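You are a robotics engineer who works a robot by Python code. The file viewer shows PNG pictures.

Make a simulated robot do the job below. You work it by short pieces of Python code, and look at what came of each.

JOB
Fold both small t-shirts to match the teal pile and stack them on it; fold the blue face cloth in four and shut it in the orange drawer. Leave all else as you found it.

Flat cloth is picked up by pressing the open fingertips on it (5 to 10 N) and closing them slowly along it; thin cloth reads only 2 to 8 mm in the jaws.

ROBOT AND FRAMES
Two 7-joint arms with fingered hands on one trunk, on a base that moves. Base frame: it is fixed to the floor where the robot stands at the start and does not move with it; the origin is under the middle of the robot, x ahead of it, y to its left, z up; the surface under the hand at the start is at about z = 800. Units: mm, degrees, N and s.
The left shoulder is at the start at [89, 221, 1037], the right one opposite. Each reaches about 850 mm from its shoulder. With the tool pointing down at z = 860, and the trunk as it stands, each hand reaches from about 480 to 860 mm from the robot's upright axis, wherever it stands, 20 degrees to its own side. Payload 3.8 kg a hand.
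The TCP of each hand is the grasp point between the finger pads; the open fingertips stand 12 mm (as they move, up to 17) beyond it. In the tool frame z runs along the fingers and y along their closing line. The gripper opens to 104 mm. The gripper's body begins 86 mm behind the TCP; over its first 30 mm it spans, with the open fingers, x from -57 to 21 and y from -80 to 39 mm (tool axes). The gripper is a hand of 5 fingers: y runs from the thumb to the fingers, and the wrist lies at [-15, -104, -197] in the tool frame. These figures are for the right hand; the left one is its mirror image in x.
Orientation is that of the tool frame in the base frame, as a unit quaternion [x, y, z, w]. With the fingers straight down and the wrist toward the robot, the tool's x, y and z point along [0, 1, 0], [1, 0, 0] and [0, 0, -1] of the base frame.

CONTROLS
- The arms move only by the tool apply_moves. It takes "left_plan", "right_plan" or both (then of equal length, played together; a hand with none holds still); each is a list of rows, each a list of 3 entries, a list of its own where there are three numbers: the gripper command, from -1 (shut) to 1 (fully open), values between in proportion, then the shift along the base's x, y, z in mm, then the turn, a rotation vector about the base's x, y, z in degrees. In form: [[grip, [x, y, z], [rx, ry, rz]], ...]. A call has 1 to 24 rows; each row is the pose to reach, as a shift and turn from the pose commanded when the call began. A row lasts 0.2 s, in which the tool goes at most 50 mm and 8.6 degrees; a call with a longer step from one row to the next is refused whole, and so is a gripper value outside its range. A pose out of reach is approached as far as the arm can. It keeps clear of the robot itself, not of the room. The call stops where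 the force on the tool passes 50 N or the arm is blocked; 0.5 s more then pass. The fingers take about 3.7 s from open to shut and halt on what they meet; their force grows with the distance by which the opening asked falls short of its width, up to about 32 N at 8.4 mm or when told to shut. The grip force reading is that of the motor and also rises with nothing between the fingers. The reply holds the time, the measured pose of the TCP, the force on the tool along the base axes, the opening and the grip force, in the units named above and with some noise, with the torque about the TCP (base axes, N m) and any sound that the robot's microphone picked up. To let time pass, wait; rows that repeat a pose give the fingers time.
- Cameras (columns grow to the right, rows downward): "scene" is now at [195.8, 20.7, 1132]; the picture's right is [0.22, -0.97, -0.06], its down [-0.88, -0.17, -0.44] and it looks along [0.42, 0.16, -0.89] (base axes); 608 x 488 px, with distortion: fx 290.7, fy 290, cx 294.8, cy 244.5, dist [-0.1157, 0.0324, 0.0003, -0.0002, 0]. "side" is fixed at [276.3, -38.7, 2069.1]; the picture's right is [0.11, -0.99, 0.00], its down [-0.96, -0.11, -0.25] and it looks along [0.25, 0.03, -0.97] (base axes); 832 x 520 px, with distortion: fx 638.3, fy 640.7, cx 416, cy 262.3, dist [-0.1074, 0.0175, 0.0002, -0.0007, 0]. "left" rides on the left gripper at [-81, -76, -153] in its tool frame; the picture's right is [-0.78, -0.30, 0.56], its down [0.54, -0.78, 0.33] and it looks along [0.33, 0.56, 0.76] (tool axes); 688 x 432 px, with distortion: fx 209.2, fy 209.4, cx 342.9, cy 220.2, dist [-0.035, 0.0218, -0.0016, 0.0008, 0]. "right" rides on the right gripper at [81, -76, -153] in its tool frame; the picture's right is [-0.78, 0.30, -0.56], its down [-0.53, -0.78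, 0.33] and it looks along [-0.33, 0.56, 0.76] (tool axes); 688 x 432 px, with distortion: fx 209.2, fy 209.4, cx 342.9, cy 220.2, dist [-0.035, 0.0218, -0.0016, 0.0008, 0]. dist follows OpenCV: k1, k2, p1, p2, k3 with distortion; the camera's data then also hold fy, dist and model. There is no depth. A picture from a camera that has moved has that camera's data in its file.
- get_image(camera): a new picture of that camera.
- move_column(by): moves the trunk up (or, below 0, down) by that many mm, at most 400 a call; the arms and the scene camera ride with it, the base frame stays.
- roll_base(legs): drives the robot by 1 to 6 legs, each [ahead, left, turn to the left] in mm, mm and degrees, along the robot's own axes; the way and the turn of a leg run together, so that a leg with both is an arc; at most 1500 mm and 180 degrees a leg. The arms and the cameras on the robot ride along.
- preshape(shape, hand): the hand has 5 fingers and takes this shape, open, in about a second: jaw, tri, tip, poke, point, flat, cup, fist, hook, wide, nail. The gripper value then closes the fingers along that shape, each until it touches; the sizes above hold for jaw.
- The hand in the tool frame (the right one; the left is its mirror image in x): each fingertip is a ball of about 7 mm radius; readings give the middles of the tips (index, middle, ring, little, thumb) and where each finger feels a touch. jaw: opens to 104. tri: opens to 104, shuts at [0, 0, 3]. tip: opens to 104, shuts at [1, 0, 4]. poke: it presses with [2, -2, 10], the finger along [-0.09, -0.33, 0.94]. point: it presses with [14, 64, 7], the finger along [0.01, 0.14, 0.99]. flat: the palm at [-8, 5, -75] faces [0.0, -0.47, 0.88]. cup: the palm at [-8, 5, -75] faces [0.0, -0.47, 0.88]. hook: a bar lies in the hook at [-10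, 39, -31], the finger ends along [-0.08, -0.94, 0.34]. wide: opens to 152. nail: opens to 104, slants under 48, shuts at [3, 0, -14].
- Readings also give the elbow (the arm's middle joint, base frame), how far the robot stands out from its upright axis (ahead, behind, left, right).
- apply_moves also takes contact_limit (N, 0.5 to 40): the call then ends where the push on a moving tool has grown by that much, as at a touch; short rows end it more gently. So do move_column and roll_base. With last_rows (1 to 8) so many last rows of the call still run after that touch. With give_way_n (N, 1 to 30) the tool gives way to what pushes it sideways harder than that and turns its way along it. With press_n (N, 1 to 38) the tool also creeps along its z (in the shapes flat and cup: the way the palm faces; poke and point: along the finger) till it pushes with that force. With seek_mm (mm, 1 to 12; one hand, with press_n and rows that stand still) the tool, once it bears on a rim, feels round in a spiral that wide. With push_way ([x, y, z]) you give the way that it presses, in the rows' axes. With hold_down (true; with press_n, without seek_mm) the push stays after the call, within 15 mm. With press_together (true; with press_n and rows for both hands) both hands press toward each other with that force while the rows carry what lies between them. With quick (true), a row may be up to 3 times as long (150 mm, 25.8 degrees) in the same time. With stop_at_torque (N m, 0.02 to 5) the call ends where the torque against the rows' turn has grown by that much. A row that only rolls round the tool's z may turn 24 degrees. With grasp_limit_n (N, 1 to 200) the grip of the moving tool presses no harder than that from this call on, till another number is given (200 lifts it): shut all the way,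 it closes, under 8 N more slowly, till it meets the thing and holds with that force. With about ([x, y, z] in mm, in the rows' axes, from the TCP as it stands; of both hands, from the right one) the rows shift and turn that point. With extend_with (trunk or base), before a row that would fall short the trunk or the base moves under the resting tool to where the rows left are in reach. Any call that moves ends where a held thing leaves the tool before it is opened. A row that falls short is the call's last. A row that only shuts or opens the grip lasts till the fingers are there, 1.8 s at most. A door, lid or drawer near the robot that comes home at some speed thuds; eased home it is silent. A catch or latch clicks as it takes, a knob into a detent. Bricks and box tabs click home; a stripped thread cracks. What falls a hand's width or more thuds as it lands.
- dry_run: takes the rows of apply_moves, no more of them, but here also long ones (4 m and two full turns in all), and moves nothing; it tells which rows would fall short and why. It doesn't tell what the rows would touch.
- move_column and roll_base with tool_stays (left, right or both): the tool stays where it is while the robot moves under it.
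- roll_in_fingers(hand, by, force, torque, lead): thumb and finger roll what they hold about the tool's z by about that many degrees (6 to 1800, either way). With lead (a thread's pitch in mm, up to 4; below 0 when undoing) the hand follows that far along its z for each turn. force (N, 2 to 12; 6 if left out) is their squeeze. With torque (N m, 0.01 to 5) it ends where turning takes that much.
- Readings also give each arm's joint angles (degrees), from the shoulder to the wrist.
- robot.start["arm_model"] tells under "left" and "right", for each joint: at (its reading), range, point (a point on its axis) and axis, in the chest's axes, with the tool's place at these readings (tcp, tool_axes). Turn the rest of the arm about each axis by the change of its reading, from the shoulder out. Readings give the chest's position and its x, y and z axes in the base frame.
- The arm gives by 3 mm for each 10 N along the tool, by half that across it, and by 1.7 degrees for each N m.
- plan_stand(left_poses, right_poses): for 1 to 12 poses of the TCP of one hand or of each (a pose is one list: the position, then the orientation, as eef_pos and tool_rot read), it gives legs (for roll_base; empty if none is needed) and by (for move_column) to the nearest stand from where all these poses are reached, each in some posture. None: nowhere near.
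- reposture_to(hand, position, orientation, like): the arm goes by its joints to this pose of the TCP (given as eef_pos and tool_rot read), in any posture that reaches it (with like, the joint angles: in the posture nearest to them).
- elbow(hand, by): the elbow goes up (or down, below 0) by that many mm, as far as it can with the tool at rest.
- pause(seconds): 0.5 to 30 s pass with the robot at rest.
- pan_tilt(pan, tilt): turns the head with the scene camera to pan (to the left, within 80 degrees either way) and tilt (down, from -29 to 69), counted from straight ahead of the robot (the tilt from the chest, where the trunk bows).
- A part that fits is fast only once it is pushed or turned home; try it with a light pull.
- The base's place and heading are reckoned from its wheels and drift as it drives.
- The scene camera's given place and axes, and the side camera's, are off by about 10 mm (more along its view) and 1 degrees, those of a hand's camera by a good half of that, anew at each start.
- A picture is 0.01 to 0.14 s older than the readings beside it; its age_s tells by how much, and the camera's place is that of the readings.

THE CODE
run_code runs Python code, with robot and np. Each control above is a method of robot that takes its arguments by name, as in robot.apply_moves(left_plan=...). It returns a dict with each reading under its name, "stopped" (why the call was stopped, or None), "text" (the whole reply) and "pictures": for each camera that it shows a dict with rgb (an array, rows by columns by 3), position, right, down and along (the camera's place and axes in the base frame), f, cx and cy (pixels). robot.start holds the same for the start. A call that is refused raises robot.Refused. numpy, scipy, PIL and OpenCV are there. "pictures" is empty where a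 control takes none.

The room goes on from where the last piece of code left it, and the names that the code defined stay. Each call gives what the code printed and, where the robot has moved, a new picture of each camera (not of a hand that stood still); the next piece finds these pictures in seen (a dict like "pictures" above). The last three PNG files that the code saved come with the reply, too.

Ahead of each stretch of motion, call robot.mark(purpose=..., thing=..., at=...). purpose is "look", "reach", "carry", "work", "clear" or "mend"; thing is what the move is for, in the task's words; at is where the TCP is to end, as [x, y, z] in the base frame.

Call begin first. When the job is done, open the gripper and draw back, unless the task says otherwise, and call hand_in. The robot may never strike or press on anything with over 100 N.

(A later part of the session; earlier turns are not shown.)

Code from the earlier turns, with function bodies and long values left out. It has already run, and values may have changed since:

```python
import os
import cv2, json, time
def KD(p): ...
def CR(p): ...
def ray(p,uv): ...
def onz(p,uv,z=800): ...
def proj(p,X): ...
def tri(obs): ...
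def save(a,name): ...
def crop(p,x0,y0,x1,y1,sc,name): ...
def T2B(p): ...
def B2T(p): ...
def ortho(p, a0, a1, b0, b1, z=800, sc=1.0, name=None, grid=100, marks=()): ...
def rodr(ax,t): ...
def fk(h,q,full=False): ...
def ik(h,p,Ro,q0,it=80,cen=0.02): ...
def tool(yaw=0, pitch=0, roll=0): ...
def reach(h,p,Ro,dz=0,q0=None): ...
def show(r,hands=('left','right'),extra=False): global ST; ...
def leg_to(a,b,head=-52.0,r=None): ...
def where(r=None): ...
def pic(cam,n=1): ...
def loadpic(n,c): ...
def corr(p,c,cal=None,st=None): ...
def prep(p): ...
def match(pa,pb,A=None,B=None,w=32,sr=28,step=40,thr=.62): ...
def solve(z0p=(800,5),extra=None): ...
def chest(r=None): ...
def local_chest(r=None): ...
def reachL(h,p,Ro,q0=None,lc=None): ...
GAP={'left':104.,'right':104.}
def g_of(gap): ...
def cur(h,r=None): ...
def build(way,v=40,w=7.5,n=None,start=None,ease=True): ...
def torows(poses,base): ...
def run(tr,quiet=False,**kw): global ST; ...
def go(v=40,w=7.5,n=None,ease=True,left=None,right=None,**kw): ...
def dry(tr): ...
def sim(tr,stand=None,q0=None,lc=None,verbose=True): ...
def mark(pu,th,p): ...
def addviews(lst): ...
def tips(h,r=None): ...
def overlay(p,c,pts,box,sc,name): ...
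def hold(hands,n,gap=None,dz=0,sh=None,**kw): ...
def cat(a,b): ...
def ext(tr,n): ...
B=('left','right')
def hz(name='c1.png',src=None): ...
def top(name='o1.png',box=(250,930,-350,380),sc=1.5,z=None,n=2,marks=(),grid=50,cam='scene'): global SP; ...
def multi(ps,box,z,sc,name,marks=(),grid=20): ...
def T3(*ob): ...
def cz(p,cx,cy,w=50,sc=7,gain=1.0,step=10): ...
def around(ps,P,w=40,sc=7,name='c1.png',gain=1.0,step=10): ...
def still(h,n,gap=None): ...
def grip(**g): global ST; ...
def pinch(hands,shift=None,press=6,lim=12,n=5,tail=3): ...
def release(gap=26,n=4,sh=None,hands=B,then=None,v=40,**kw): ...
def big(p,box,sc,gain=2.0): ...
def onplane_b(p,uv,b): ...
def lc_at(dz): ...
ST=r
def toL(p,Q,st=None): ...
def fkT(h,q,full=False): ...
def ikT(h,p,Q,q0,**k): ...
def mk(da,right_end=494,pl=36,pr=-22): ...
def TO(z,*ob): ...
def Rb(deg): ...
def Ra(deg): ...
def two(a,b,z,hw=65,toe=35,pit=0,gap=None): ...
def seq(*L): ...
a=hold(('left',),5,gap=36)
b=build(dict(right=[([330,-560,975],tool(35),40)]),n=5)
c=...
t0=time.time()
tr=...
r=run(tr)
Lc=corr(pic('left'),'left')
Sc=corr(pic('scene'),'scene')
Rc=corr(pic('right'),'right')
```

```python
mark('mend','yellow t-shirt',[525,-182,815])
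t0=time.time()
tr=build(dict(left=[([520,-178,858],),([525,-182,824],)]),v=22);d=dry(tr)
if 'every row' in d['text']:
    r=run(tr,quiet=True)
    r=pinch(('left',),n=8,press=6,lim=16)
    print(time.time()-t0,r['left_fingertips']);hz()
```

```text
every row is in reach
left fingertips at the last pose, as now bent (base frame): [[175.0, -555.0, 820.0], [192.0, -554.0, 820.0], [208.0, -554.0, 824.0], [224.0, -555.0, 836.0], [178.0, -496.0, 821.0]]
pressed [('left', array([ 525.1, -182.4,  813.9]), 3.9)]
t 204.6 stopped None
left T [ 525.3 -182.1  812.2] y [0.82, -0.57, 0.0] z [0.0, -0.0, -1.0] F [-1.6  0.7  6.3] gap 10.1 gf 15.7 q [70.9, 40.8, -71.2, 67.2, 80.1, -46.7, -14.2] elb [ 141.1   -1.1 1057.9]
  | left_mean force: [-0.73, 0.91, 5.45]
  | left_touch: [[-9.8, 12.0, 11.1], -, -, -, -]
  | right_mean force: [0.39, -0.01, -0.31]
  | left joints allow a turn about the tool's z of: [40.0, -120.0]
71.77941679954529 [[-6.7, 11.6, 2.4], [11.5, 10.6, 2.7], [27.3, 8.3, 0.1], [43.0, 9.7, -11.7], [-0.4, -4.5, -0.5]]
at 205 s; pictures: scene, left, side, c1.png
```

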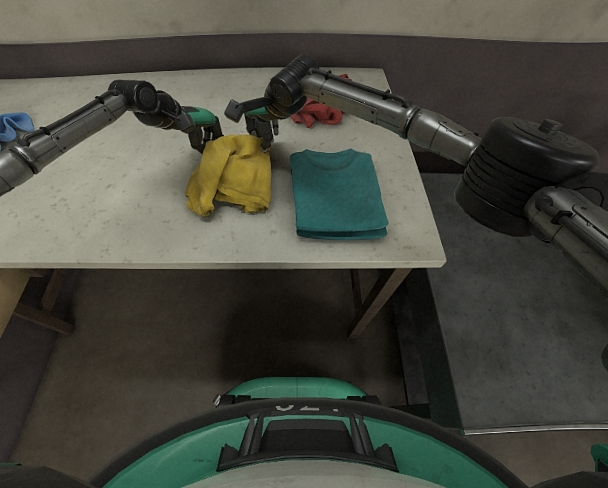

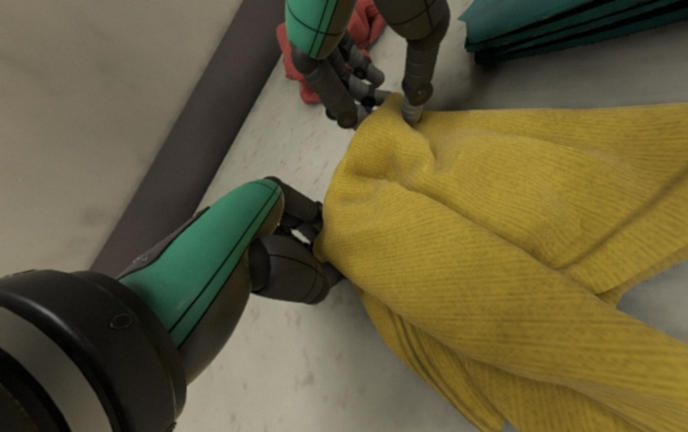

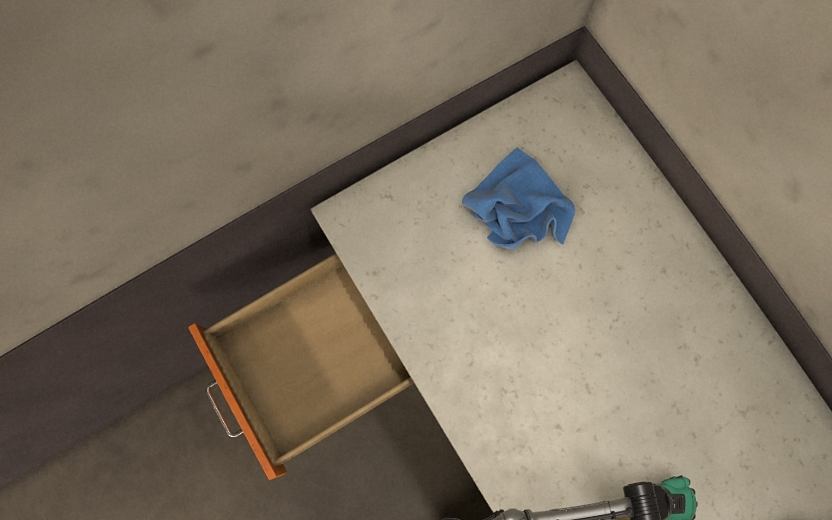

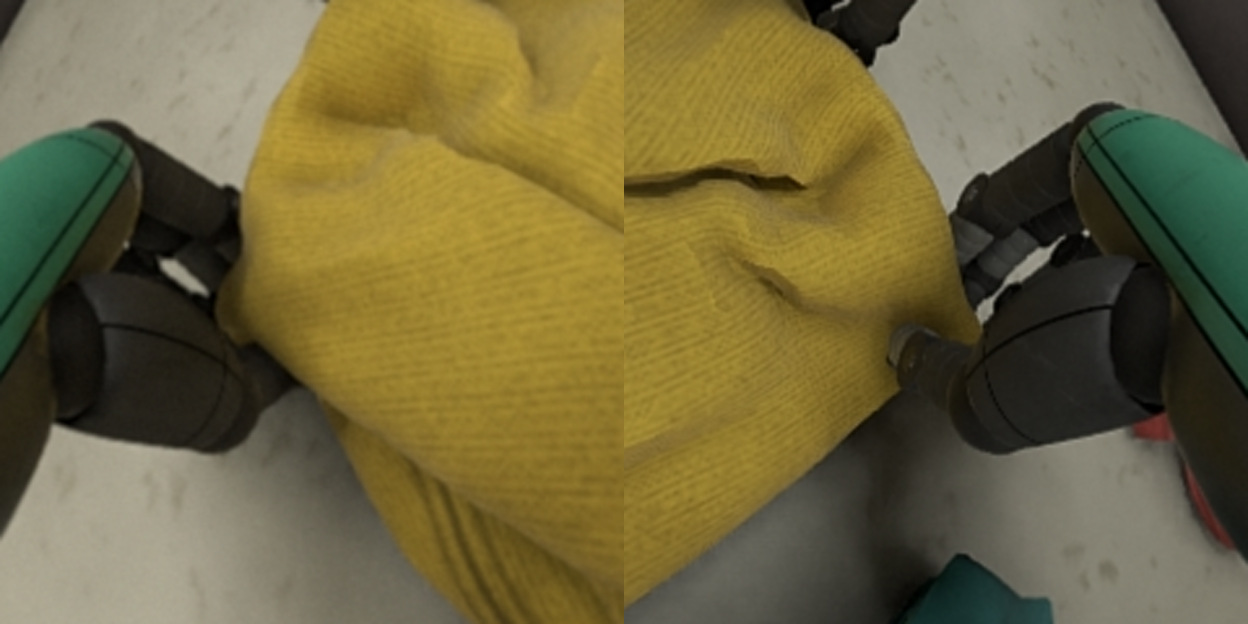

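```python
mark('carry','yellow t-shirt',[450,-240,1065])
t0=time.time()
tr=build(seq(two(515,-243,865,hw=73),two(480,-242,960,hw=77),two(450,-240,1065,hw=78)),v=26);d=dry(tr)
r=run(tr);print(time.time()-t0)
```

```text
every row is in reach
left fingertips at the last pose, as now bent (base frame): [[144.0, -466.0, 1058.0], [161.0, -464.0, 1058.0], [177.0, -460.0, 1061.0], [193.0, -461.0, 1073.0], [148.0, -450.0, 1060.0]]
right fingertips at the last pose, as now bent (base frame): [[41.0, -550.0, 1061.0], [36.0, -565.0, 1062.0], [26.0, -579.0, 1065.0], [24.0, -595.0, 1077.0], [20.0, -548.0, 1064.0]]
t 208.2 stopped None
left T [ 449.7 -162.  1061.4] y [0.82, -0.58, -0.0] z [0.0, 0.01, -1.0] F [-0.8 -1.7 -0.3] gap 6.7 gf 15.7 q [88.3, 57.1, -61.4, 93.6, 86.2, -74.2, -0.7] elb [ 103.9   59.8 1142.8]
right T [ 450.6 -318.4 1065. ] y [0.82, 0.58, -0.0] z [-0.0, 0.0, -1.0] F [ 0.   1.5 -0.8] gap 10.6 gf 16.4 q [98.6, 15.0, -73.9, 79.4, 70.6, -73.8, 28.9] elb [ 210.3 -661.7 1172. ]
  | left joints allow a turn about the tool's z of: [80.0, -160.0]
  | right joints allow a turn about the tool's z of: [100.0, -70.0]
42.73333930969238
at 209 s; pictures: scene, right, left, side
```

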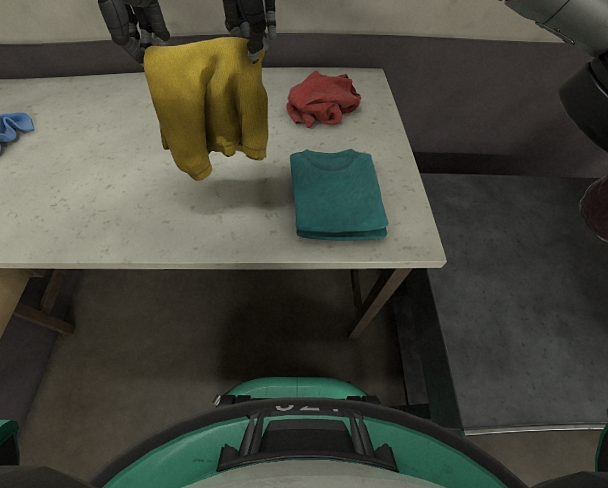

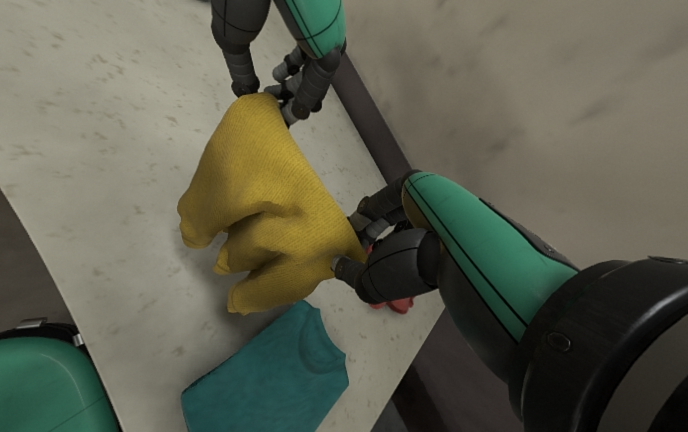

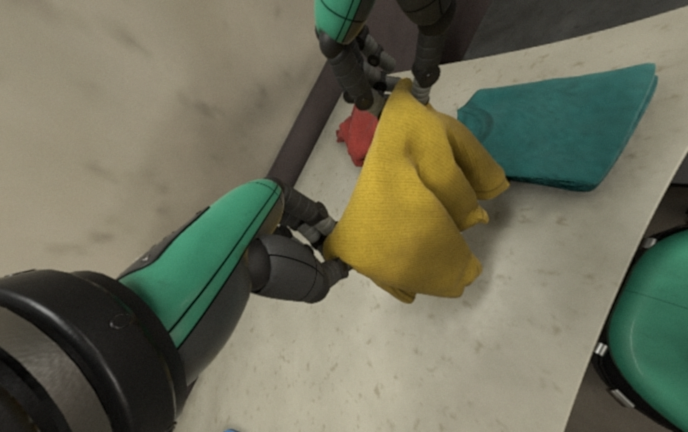

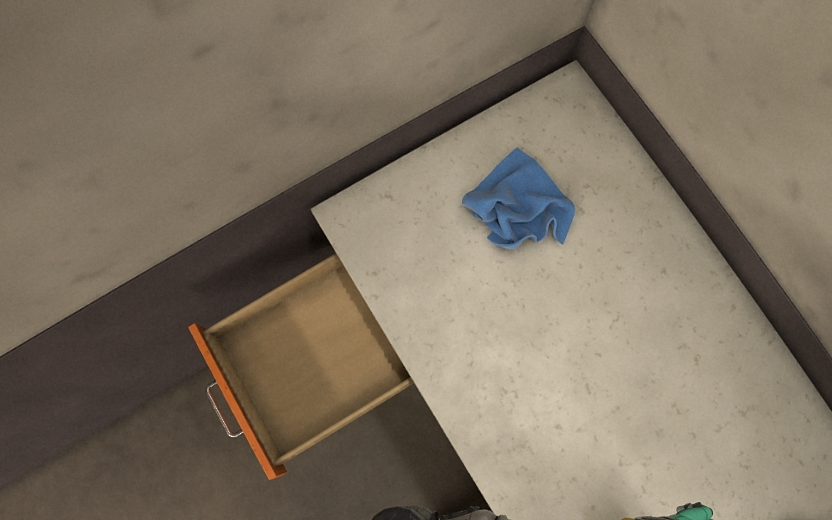

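```python
top(box=(230,620,-620,-80),sc=2,z=835,n=1)
mark('carry','yellow t-shirt',[305,-460,862])
t0=time.time()
tr=build(seq(two(490,-350,1085,hw=78),two(518,-456,1075,hw=78,pit=3),two(492,-458,1032,hw=78,pit=10),two(400,-460,937,hw=78,pit=26),two(328,-462,880,hw=78,pit=38),two(306,-462,864,hw=78,pit=42)),v=28);sim(tr);d=dry(tr)
if 'every row' in d['text']:
    r=run(tr);print(time.time()-t0)
    top(box=(230,620,-620,-280),sc=2.5,z=855,n=1,name='o2.png')
```

```text
left bad [] of 22 elbow min 930 margin 13 q [ 24.  40. -64. 131. -32. -57.  44.]
right bad [] of 22 elbow min 1061 margin 6 q [ 25.  74. -62. 138. -37. -42.  71.]
every row is in reach
left fingertips at the last pose, as now bent (base frame): [[-120.0, -490.0, 865.0], [-104.0, -485.0, 871.0], [-90.0, -478.0, 877.0], [-80.0, -470.0, 893.0], [-114.0, -475.0, 860.0]]
right fingertips at the last pose, as now bent (base frame): [[-222.0, -572.0, 866.0], [-229.0, -586.0, 873.0], [-241.0, -597.0, 879.0], [-251.0, -604.0, 894.0], [-242.0, -572.0, 859.0]]
t 213.8 stopped None
left T [ 305.7 -383.8  864.4] y [0.61, -0.57, 0.55] z [0.67, -0.01, -0.74] F [-0.3 -1.   0. ] gap 6.7 gf 16.3 q [57.3, 44.8, -95.0, 131.5, -29.2, -68.6, 66.3] elb [  96.    13.8 1008.2]
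right T [ 306.4 -540.   864.8] y [0.61, 0.57, 0.55] z [0.67, -0.01, -0.74] F [-0.3  1.7  1.4] gap 10.4 gf 15.8 q [36.6, 75.1, -73.9, 138.5, -37.3, -45.1, 74.3] elb [ -22.  -887.6 1071. ]
  | left joints allow a turn about the tool's z of: [290.0, -120.0]
  | right joints allow a turn about the tool's z of: [160.0, -30.0]
47.41136574745178
at 214 s; pictures: scene, right, left, side, o1.png, o2.png
```

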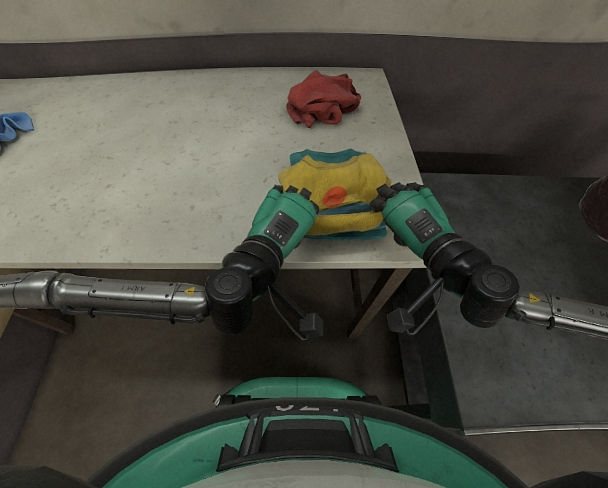

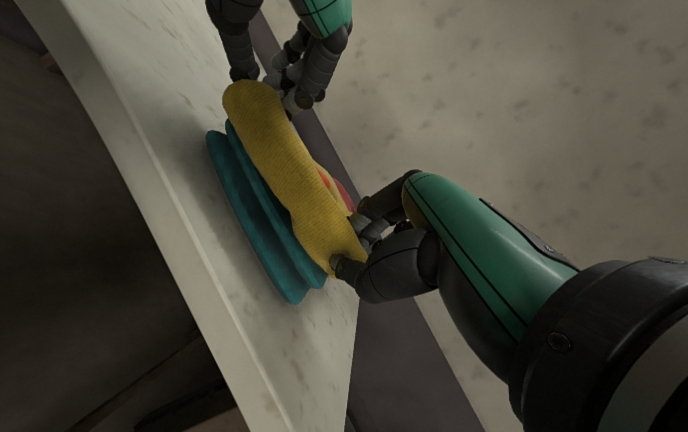

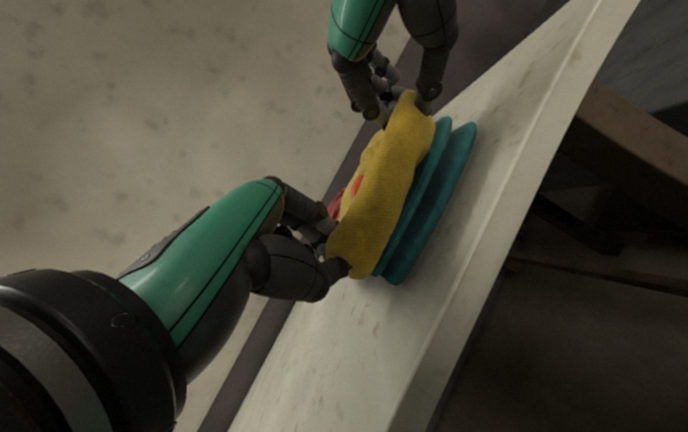

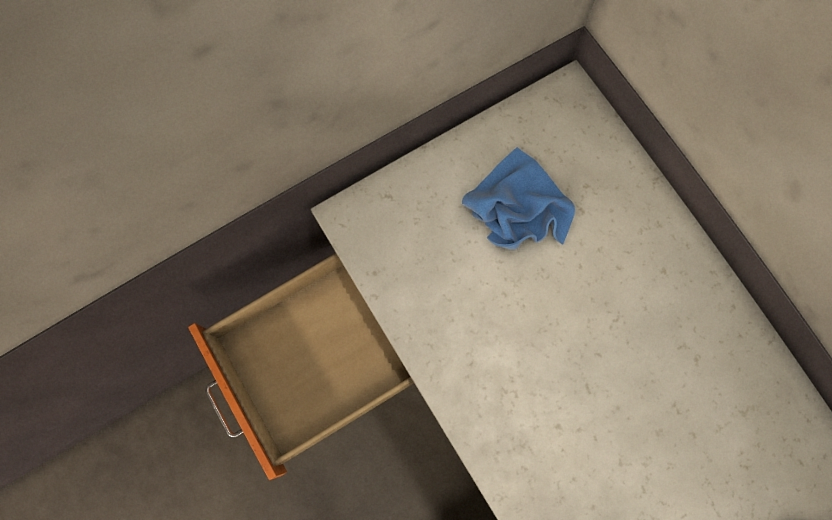

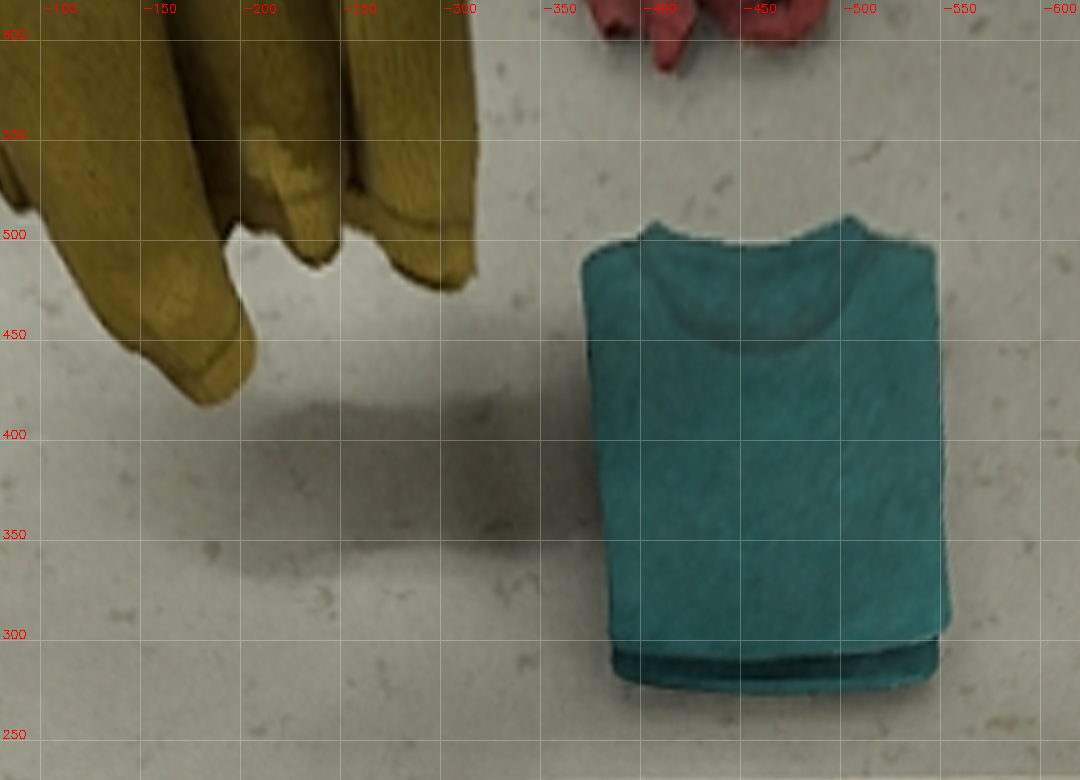

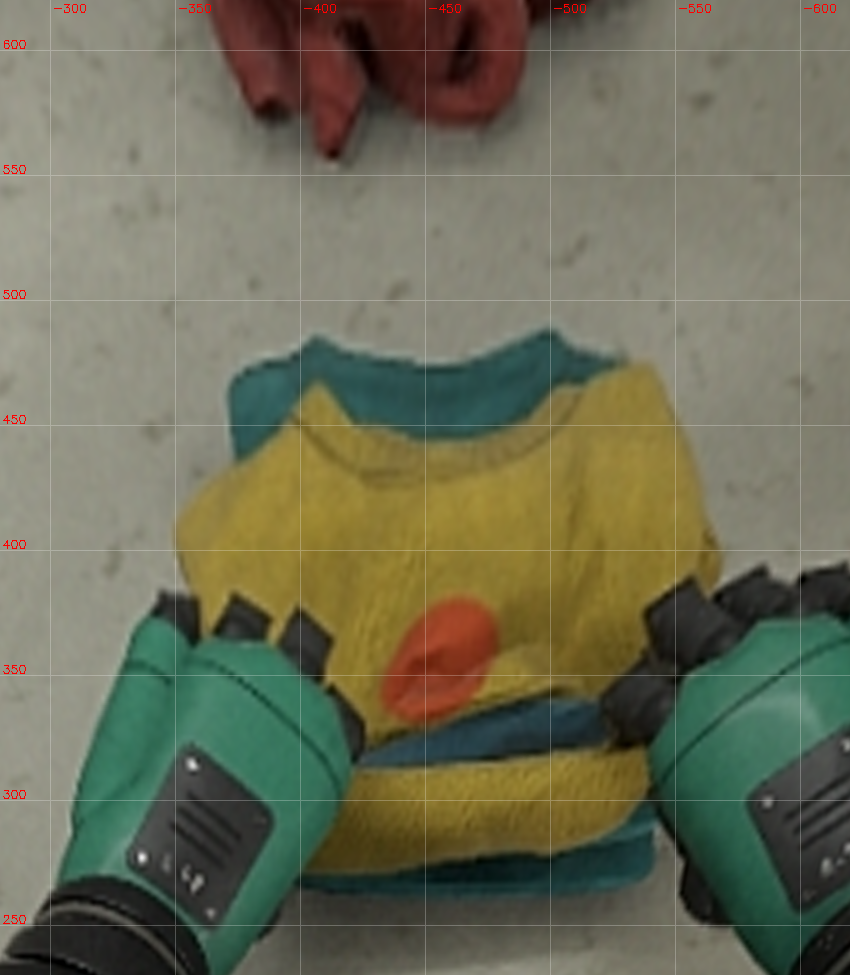

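```python
def lastpics(cam,k=12):
    fs=sorted(f for f in os.listdir('pics') if f.endswith(cam+'.png'))[-k:]
    return [(int(f[:-len(cam)-5]),B2T(loadpic(int(f[:-len(cam)-5]),cam)['position']).round().tolist()) for f in fs]
for c in('left','right','scene'):print(c,lastpics(c,5))
nl=[n for n,p in lastpics('left') if p[2]>1200][-1];nr=[n for n,p in lastpics('right') if p[2]>1200][-1]
HL=corr(loadpic(nl,'left'),'left');HR=corr(loadpic(nr,'right'),'right');HS=corr(loadpic(nl,'scene'),'scene')
print(T3((HL,[478,268]),(HR,[193,246]),(HS,[198,179])))
print(T3((HL,[487,218]),(HR,[218,271]),(HS,[230,155])))
print(T3((HL,[507,184]),(HR,[233,312]),(HS,[260,159])))
print(T3((HL,[408,302]),(HS,[164,149])))
save(np.hstack([big(HL,(310,60,530,320),3,1.3),big(HR,(160,70,380,330),3,1.3)]),'c1.png')
```

```text
left [(359, [388.0, -190.0, 1020.0]), (364, [416.0, -207.0, 964.0]), (366, [416.0, -207.0, 964.0]), (369, [340.0, -187.0, 1213.0]), (374, [123.0, -409.0, 904.0])]
right [(359, [408.0, -288.0, 985.0]), (365, [407.0, -288.0, 985.0]), (366, [407.0, -288.0, 985.0]), (369, [342.0, -296.0, 1218.0]), (374, [123.0, -516.0, 905.0])]
scene [(366, [10.0, -392.0, 1262.0]), (369, [11.0, -392.0, 1262.0]), (370, [11.0, -392.0, 1262.0]), (373, [11.0, -392.0, 1261.0]), (374, [11.0, -392.0, 1261.0])]
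(array([ 370.1, -219.2,  889.8]), [3.9, 7.0, 10.7])
(array([ 379.5, -274.2,  934.7]), [1.4, 1.4, 0.9])
(array([ 376.5, -323.8,  927.4]), [1.0, 1.3, 0.6])
(array([ 423.6, -140.2,  912.4]), [1.3, 1.3])
at 214 s; pictures: c1.png
```

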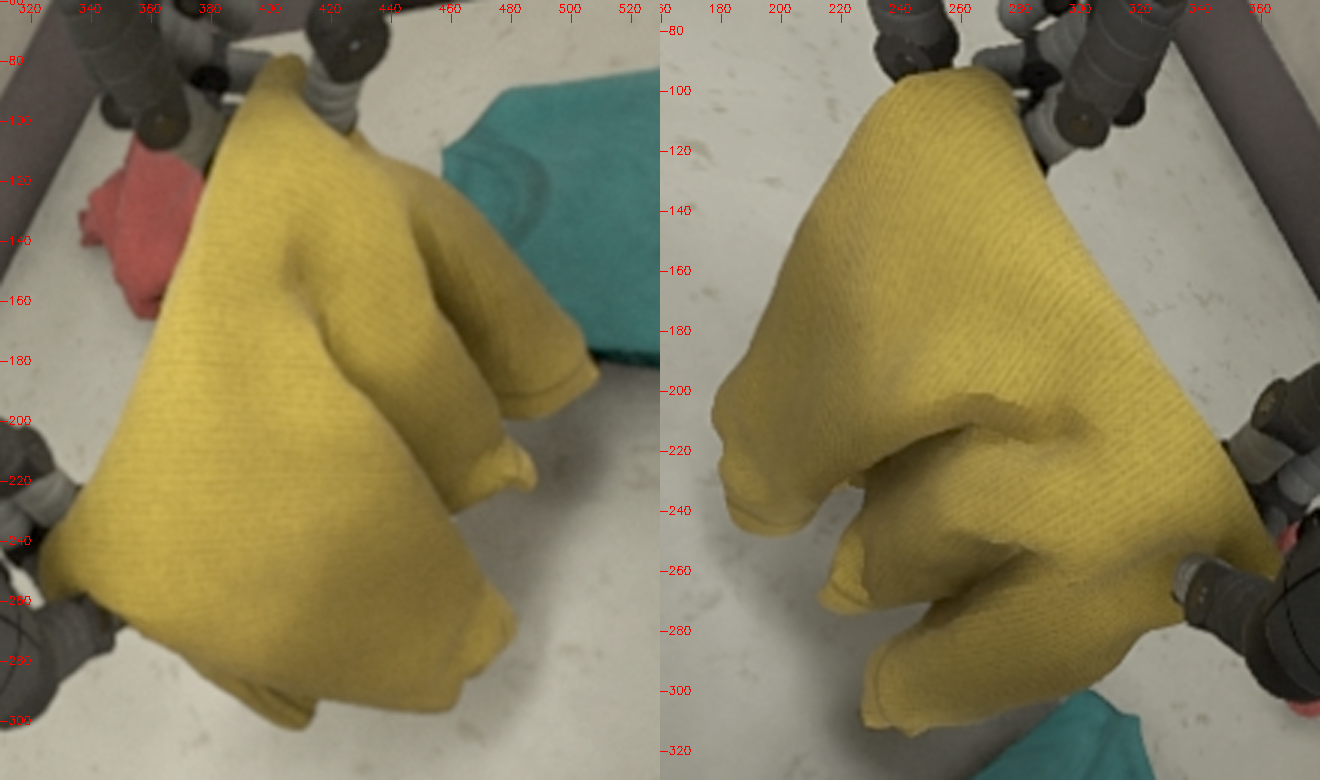

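```python
mark('mend','yellow t-shirt',[470,-460,1075])
t0=time.time()
tr=build(seq(two(330,-462,905,hw=78,pit=45),two(410,-461,1000,hw=79,pit=55),two(460,-460,1075,hw=80,pit=65)),v=30);sim(tr);d=dry(tr)
if 'every row' in d['text']:
    r=run(tr);print(time.time()-t0)
```

```text
left bad [] of 11 elbow min 952 margin 12 q [ 52.  34. -55. 121. -21. -49.  36.]
right bad [] of 11 elbow min 1060 margin 4 q [ 51.  64. -53. 126. -20. -34.  56.]
every row is in reach
left fingertips at the last pose, as now bent (base frame): [[-22.0, -610.0, 1079.0], [-8.0, -601.0, 1086.0], [4.0, -591.0, 1092.0], [10.0, -579.0, 1107.0], [-16.0, -596.0, 1071.0]]
right fingertips at the last pose, as now bent (base frame): [[-128.0, -692.0, 1080.0], [-137.0, -704.0, 1088.0], [-151.0, -713.0, 1093.0], [-164.0, -715.0, 1108.0], [-146.0, -695.0, 1068.0]]
t 216.6 stopped None
left T [ 460.4 -379.6 1074.9] y [0.35, -0.58, 0.74] z [0.9, 0.01, -0.43] F [-1.5 -1.1 -1.5] gap 7.0 gf 15.9 q [76.8, 42.3, -80.8, 120.5, -20.2, -56.5, 57.9] elb [ 144.8    3.6 1079.2]
right T [ 459.4 -539.7 1074.5] y [0.34, 0.58, 0.74] z [0.91, 0.0, -0.42] F [-1.6  3.2  0.1] gap 10.4 gf 16.2 q [59.6, 66.1, -61.9, 126.3, -22.6, -35.3, 62.1] elb [  41.4 -869.9 1081.1]
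  | left joints allow a turn about the tool's z of: [280.0, -150.0]
  | right joints allow a turn about the tool's z of: [180.0, -60.0]
31.571074962615967
at 217 s; pictures: scene, right, left, side
```

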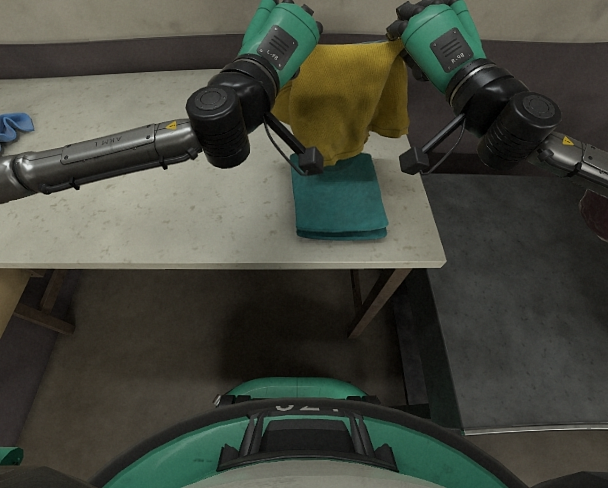

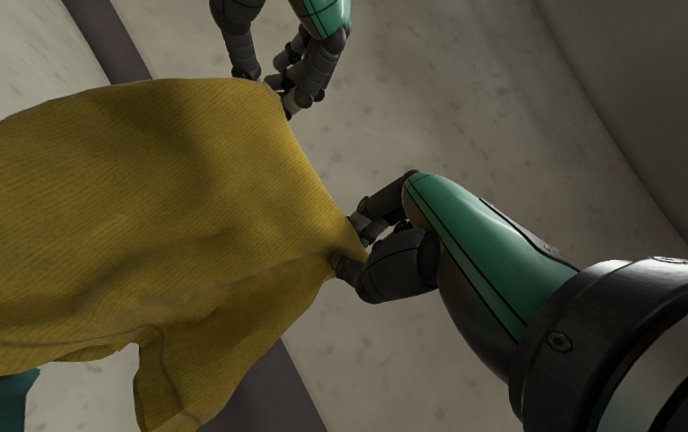

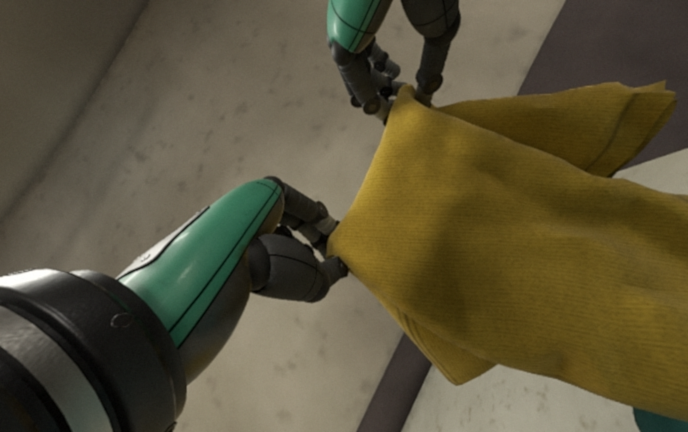

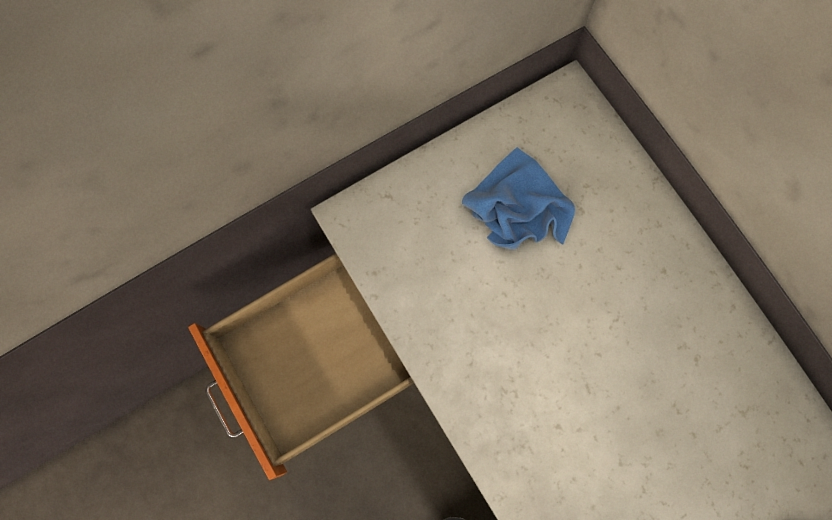

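```python
mark('mend','yellow t-shirt',[400,-50,1085])
t0=time.time()
tr=build(seq(two(380,-420,1095,hw=78,pit=30),two(290,-394,1090,hw=78,pit=0)),v=30,w=7);sim(tr);d=dry(tr)
if 'every row' in d['text']:
    r=run(tr)
    r=robot.roll_base(legs=[leg_to(-10,-50,head=-52.0)]);show(r);print(where(),time.time()-t0)
```

```text
left bad [] of 11 elbow min 1063 margin 14 q [104.  55. -71. 128.  84. -78.  40.]
right bad [] of 11 elbow min 1088 margin 11 q [103.  56. -71. 128.  84. -78.  39.]
every row is in reach
left fingertips at the last pose, as now bent (base frame): [[-77.0, -436.0, 1086.0], [-59.0, -432.0, 1086.0], [-44.0, -427.0, 1089.0], [-28.0, -428.0, 1101.0], [-72.0, -420.0, 1089.0]]
right fingertips at the last pose, as now bent (base frame): [[-178.0, -517.0, 1085.0], [-183.0, -534.0, 1086.0], [-195.0, -547.0, 1090.0], [-197.0, -563.0, 1102.0], [-199.0, -517.0, 1089.0]]
t 220.6 stopped None
left T [ 289.2 -316.4 1090. ] y [0.82, -0.57, 0.01] z [0.01, -0.01, -1.0] F [-0.6 -1.8 -0.4] gap 6.7 gf 16.5 q [97.1, 54.1, -64.5, 128.7, 81.5, -80.8, 40.2] elb [ 116.4   50.1 1169. ]
right T [ 290.2 -472.2 1089.9] y [0.82, 0.57, 0.0] z [0.01, -0.0, -1.0] F [ 0.1  1.4 -0.5] gap 10.1 gf 15.8 q [95.0, 53.8, -62.3, 128.3, 81.2, -82.2, 39.0] elb [ 115.1 -833.7 1163.1]
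  | left joints allow a turn about the tool's z of: [190.0, -170.0]
  | right joints allow a turn about the tool's z of: [170.0, -190.0]
t 223.9 stopped None
left T [ 402.8   37.7 1089.9] y [0.83, -0.56, 0.01] z [0.01, -0.0, -1.0] F [-0.7 -1.7 -0.2] gap 6.7 gf 16.3 q [97.2, 53.9, -64.6, 128.4, 81.5, -81.1, 40.0] elb [ 222.9  400.7 1169.2]
right T [ 405.5 -118.  1090.4] y [0.81, 0.59, 0.01] z [0.01, 0.0, -1.0] F [-0.1  1.5 -0.8] gap 10.1 gf 15.8 q [95.1, 53.7, -62.2, 128.3, 81.2, -82.2, 39.0] elb [ 236.6 -481.8 1163.1]
[ -9.  -45.1   0.6] 51.26860594749451
at 224 s; pictures: scene, right, left, side
```

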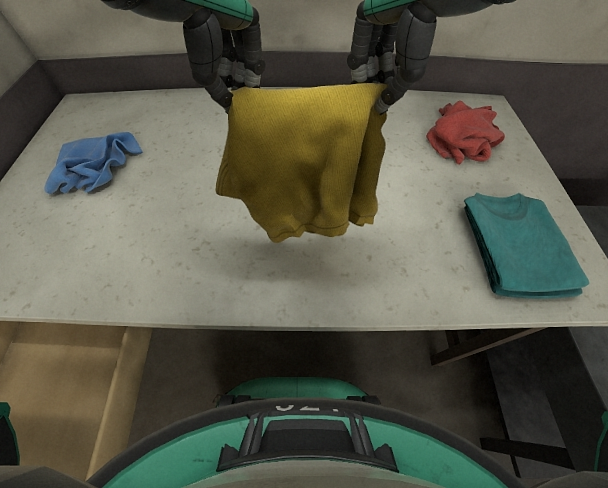

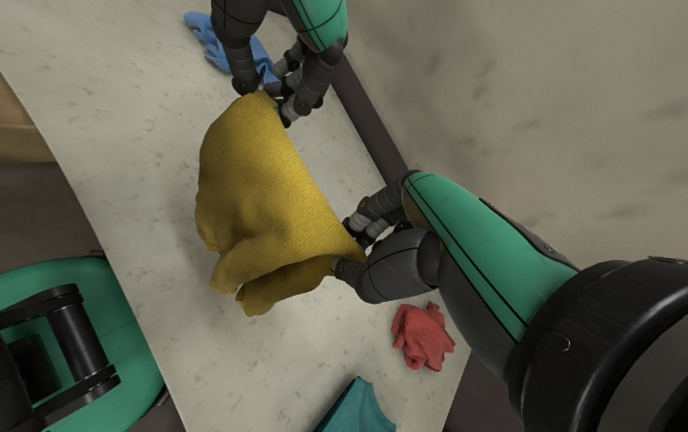

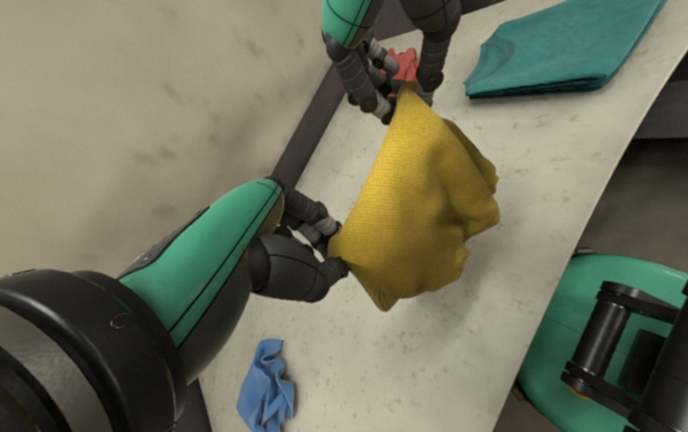

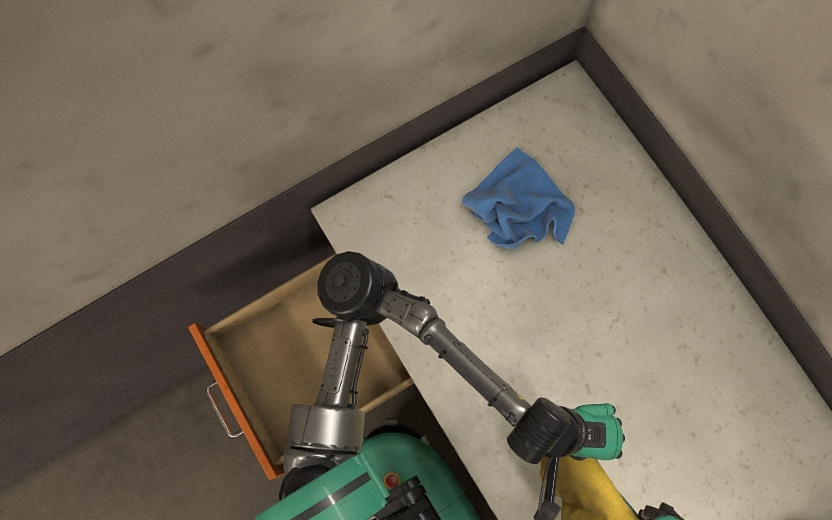

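```python
print(cur('left'),cur('right'),GAP,where())
import time
```

```text
(array([ 402.8,   37.7, 1089.9]), array([[ 0.6,  0.8,  0. ],
       [ 0.8, -0.6, -0. ],
       [ 0. ,  0. , -1. ]])) (array([ 405.5, -118. , 1090.4]), array([[-0.6,  0.8,  0. ],
       [ 0.8,  0.6,  0. ],
       [-0. ,  0. , -1. ]])) {'left': np.float64(0.0), 'right': np.float64(0.0)} [ -9.  -45.1   0.6]
at 224 s; pictures: none, as the robot has not moved
```

```python
from PIL import Image
ps={c:pic(c) for c in ['scene','side','left','right']}
im=Image.new('RGB',(1440,1000))
im.paste(Image.fromarray(ps['scene']['rgb']),(0,0)); im.paste(Image.fromarray(ps['side']['rgb']),(608,0))
im.paste(Image.fromarray(ps['left']['rgb']),(0,540)); im.paste(Image.fromarray(ps['right']['rgb']),(700,540))
im.save('c1.png')
```

```text
at 225 s; pictures: c1.png
```

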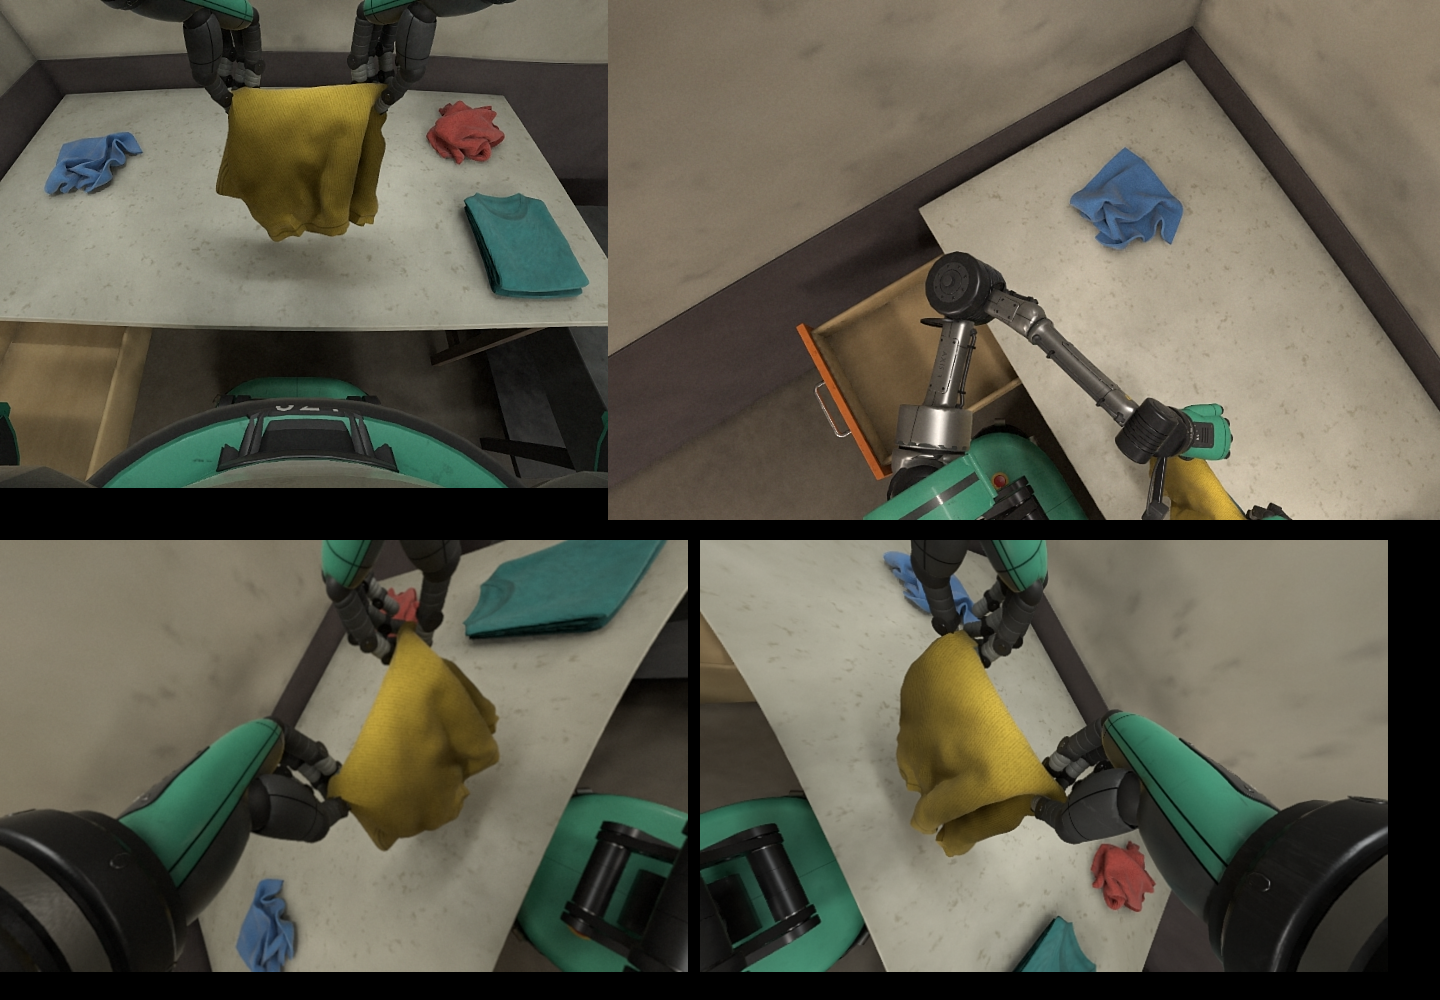

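```python
show(ST,extra=True)
print(tips('left'),tips('right'))
import os; print(os.getcwd(), sorted(os.listdir('.'))[:200])
```

```text
t 223.9 stopped None
left T [ 402.8   37.7 1089.9] y [0.83, -0.56, 0.01] z [0.01, -0.0, -1.0] F [-0.7 -1.7 -0.2] gap 6.7 gf 16.3 q [97.2, 53.9, -64.6, 128.4, 81.5, -81.1, 40.0] elb [ 222.9  400.7 1169.2]
right T [ 405.5 -118.  1090.4] y [0.81, 0.59, 0.01] z [0.01, 0.0, -1.0] F [-0.1  1.5 -0.8] gap 10.1 gf 15.8 q [95.1, 53.7, -62.2, 128.3, 81.2, -82.2, 39.0] elb [ 236.6 -481.8 1163.1]
  | trunk travel left (down, up): [-235.0, 222.0]
  | robot x, y, heading: [-41.1, -20.7, -51.4]
  | stands out: [470.0, 380.0, 510.0, 510.0]
  | chest position: [-37.4, -24.9, 1162.2]
  | chest axes: [[0.6219, -0.7723, -0.1299], [0.7789, 0.6271, 0.0005], [0.081, -0.1015, 0.9915]]
  | head pan, tilt: [0.1, 52.0]
[[ 409.6   25.  1085.5]
 [ 417.1   40.6 1087. ]
 [ 422.    57.3 1089.9]
 [ 433.2   69.4 1102.5]
 [ 399.1   39.2 1088.7]] [[ 412.  -106.2 1086.3]
 [ 422.1 -120.3 1087.1]
 [ 426.7 -135.3 1090.6]
 [ 438.1 -147.9 1102.9]
 [ 398.7 -121.3 1089.2]]
/workdir/runs/start0 ['.link', '.mark', '.new', '.shown', 'c1.png', 'c2.png', 'c3.png', 'now.json', 'o1.png', 'o2.png', 'o3.png', 'o835.png', 'o845.png', 'pics', 'printed.txt']
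at 225 s; pictures: none, as the robot has not moved
```

```python
S=corr(ps['scene'],'scene');L=corr(ps['left'],'left');Rr=corr(ps['right'],'right')
print(T3((S,(277,240)),(L,(385,308))))
print(T3((S,(372,222)),(Rr,(252,315))))
W=seq(two(375,-42,1040,80,35,0),two(410,-42,970,80,35,-3),two(470,-42,885,80,35,-7),two(525,-42,826,80,35,-10))
tr=build(W,v=30)
d=dry(tr);print(len(tr['left']))
```

```text
(array([382.3,  41.9, 902.1]), [55.4, 55.4])
(array([ 350.5, -137.6,  943.8]), [0.3, 0.3])
every row is in reach
left fingertips at the last pose, as now bent (base frame): [[347.0, -403.0, 821.0], [365.0, -399.0, 820.0], [381.0, -393.0, 822.0], [398.0, -396.0, 832.0], [353.0, -386.0, 825.0]]
right fingertips at the last pose, as now bent (base frame): [[242.0, -486.0, 820.0], [236.0, -502.0, 820.0], [226.0, -516.0, 822.0], [225.0, -533.0, 832.0], [220.0, -485.0, 826.0]]
13
at 225 s; pictures: scene, side
```

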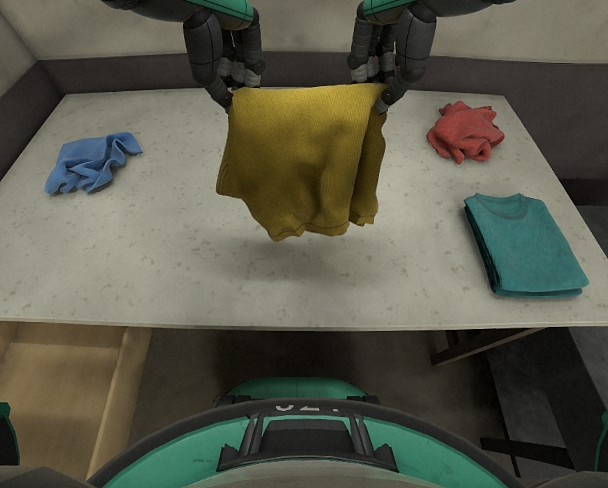

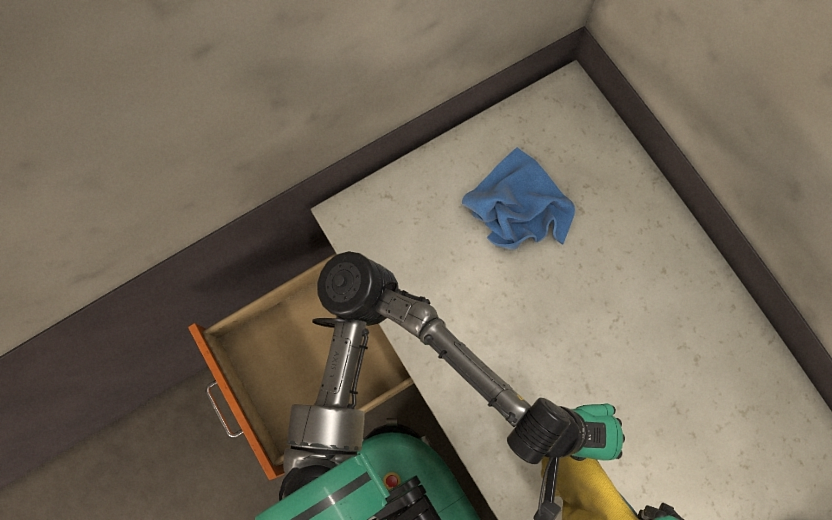

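```python
t0=time.time()
mark('mend','yellow t-shirt',(530,-42,826))
W=seq(two(375,-42,1035,80,35,0),two(412,-42,965,80,35,-3),two(475,-42,880,80,35,-7),two(535,-42,826,80,35,-10))
tr=build(W,v=30)
r=run(tr);print(time.time()-t0)
top(box=(230,730,-300,220),sc=2)
```

```text
t 228.0 stopped None
left T [534.4  37.9 825.4] y [0.8, -0.58, -0.15] z [-0.18, 0.0, -0.98] F [-0.8 -2.  -0.1] gap 6.7 gf 16.1 q [75.9, 38.7, -81.2, 89.8, 70.6, -56.0, 17.4] elb [ 260.9  340.8 1070.1]
right T [ 534.4 -121.1  826. ] y [0.8, 0.58, -0.15] z [-0.18, -0.0, -0.98] F [-0.   1.8 -0.2] gap 10.1 gf 15.5 q [74.1, 40.4, -79.1, 91.5, 69.1, -57.0, 18.6] elb [ 265.6 -428.3 1066.1]
  | left joints allow a turn about the tool's z of: [80.0, -140.0]
  | right joints allow a turn about the tool's z of: [140.0, -90.0]
27.49974036216736
at 228 s; pictures: scene, right, left, side, o1.png
```

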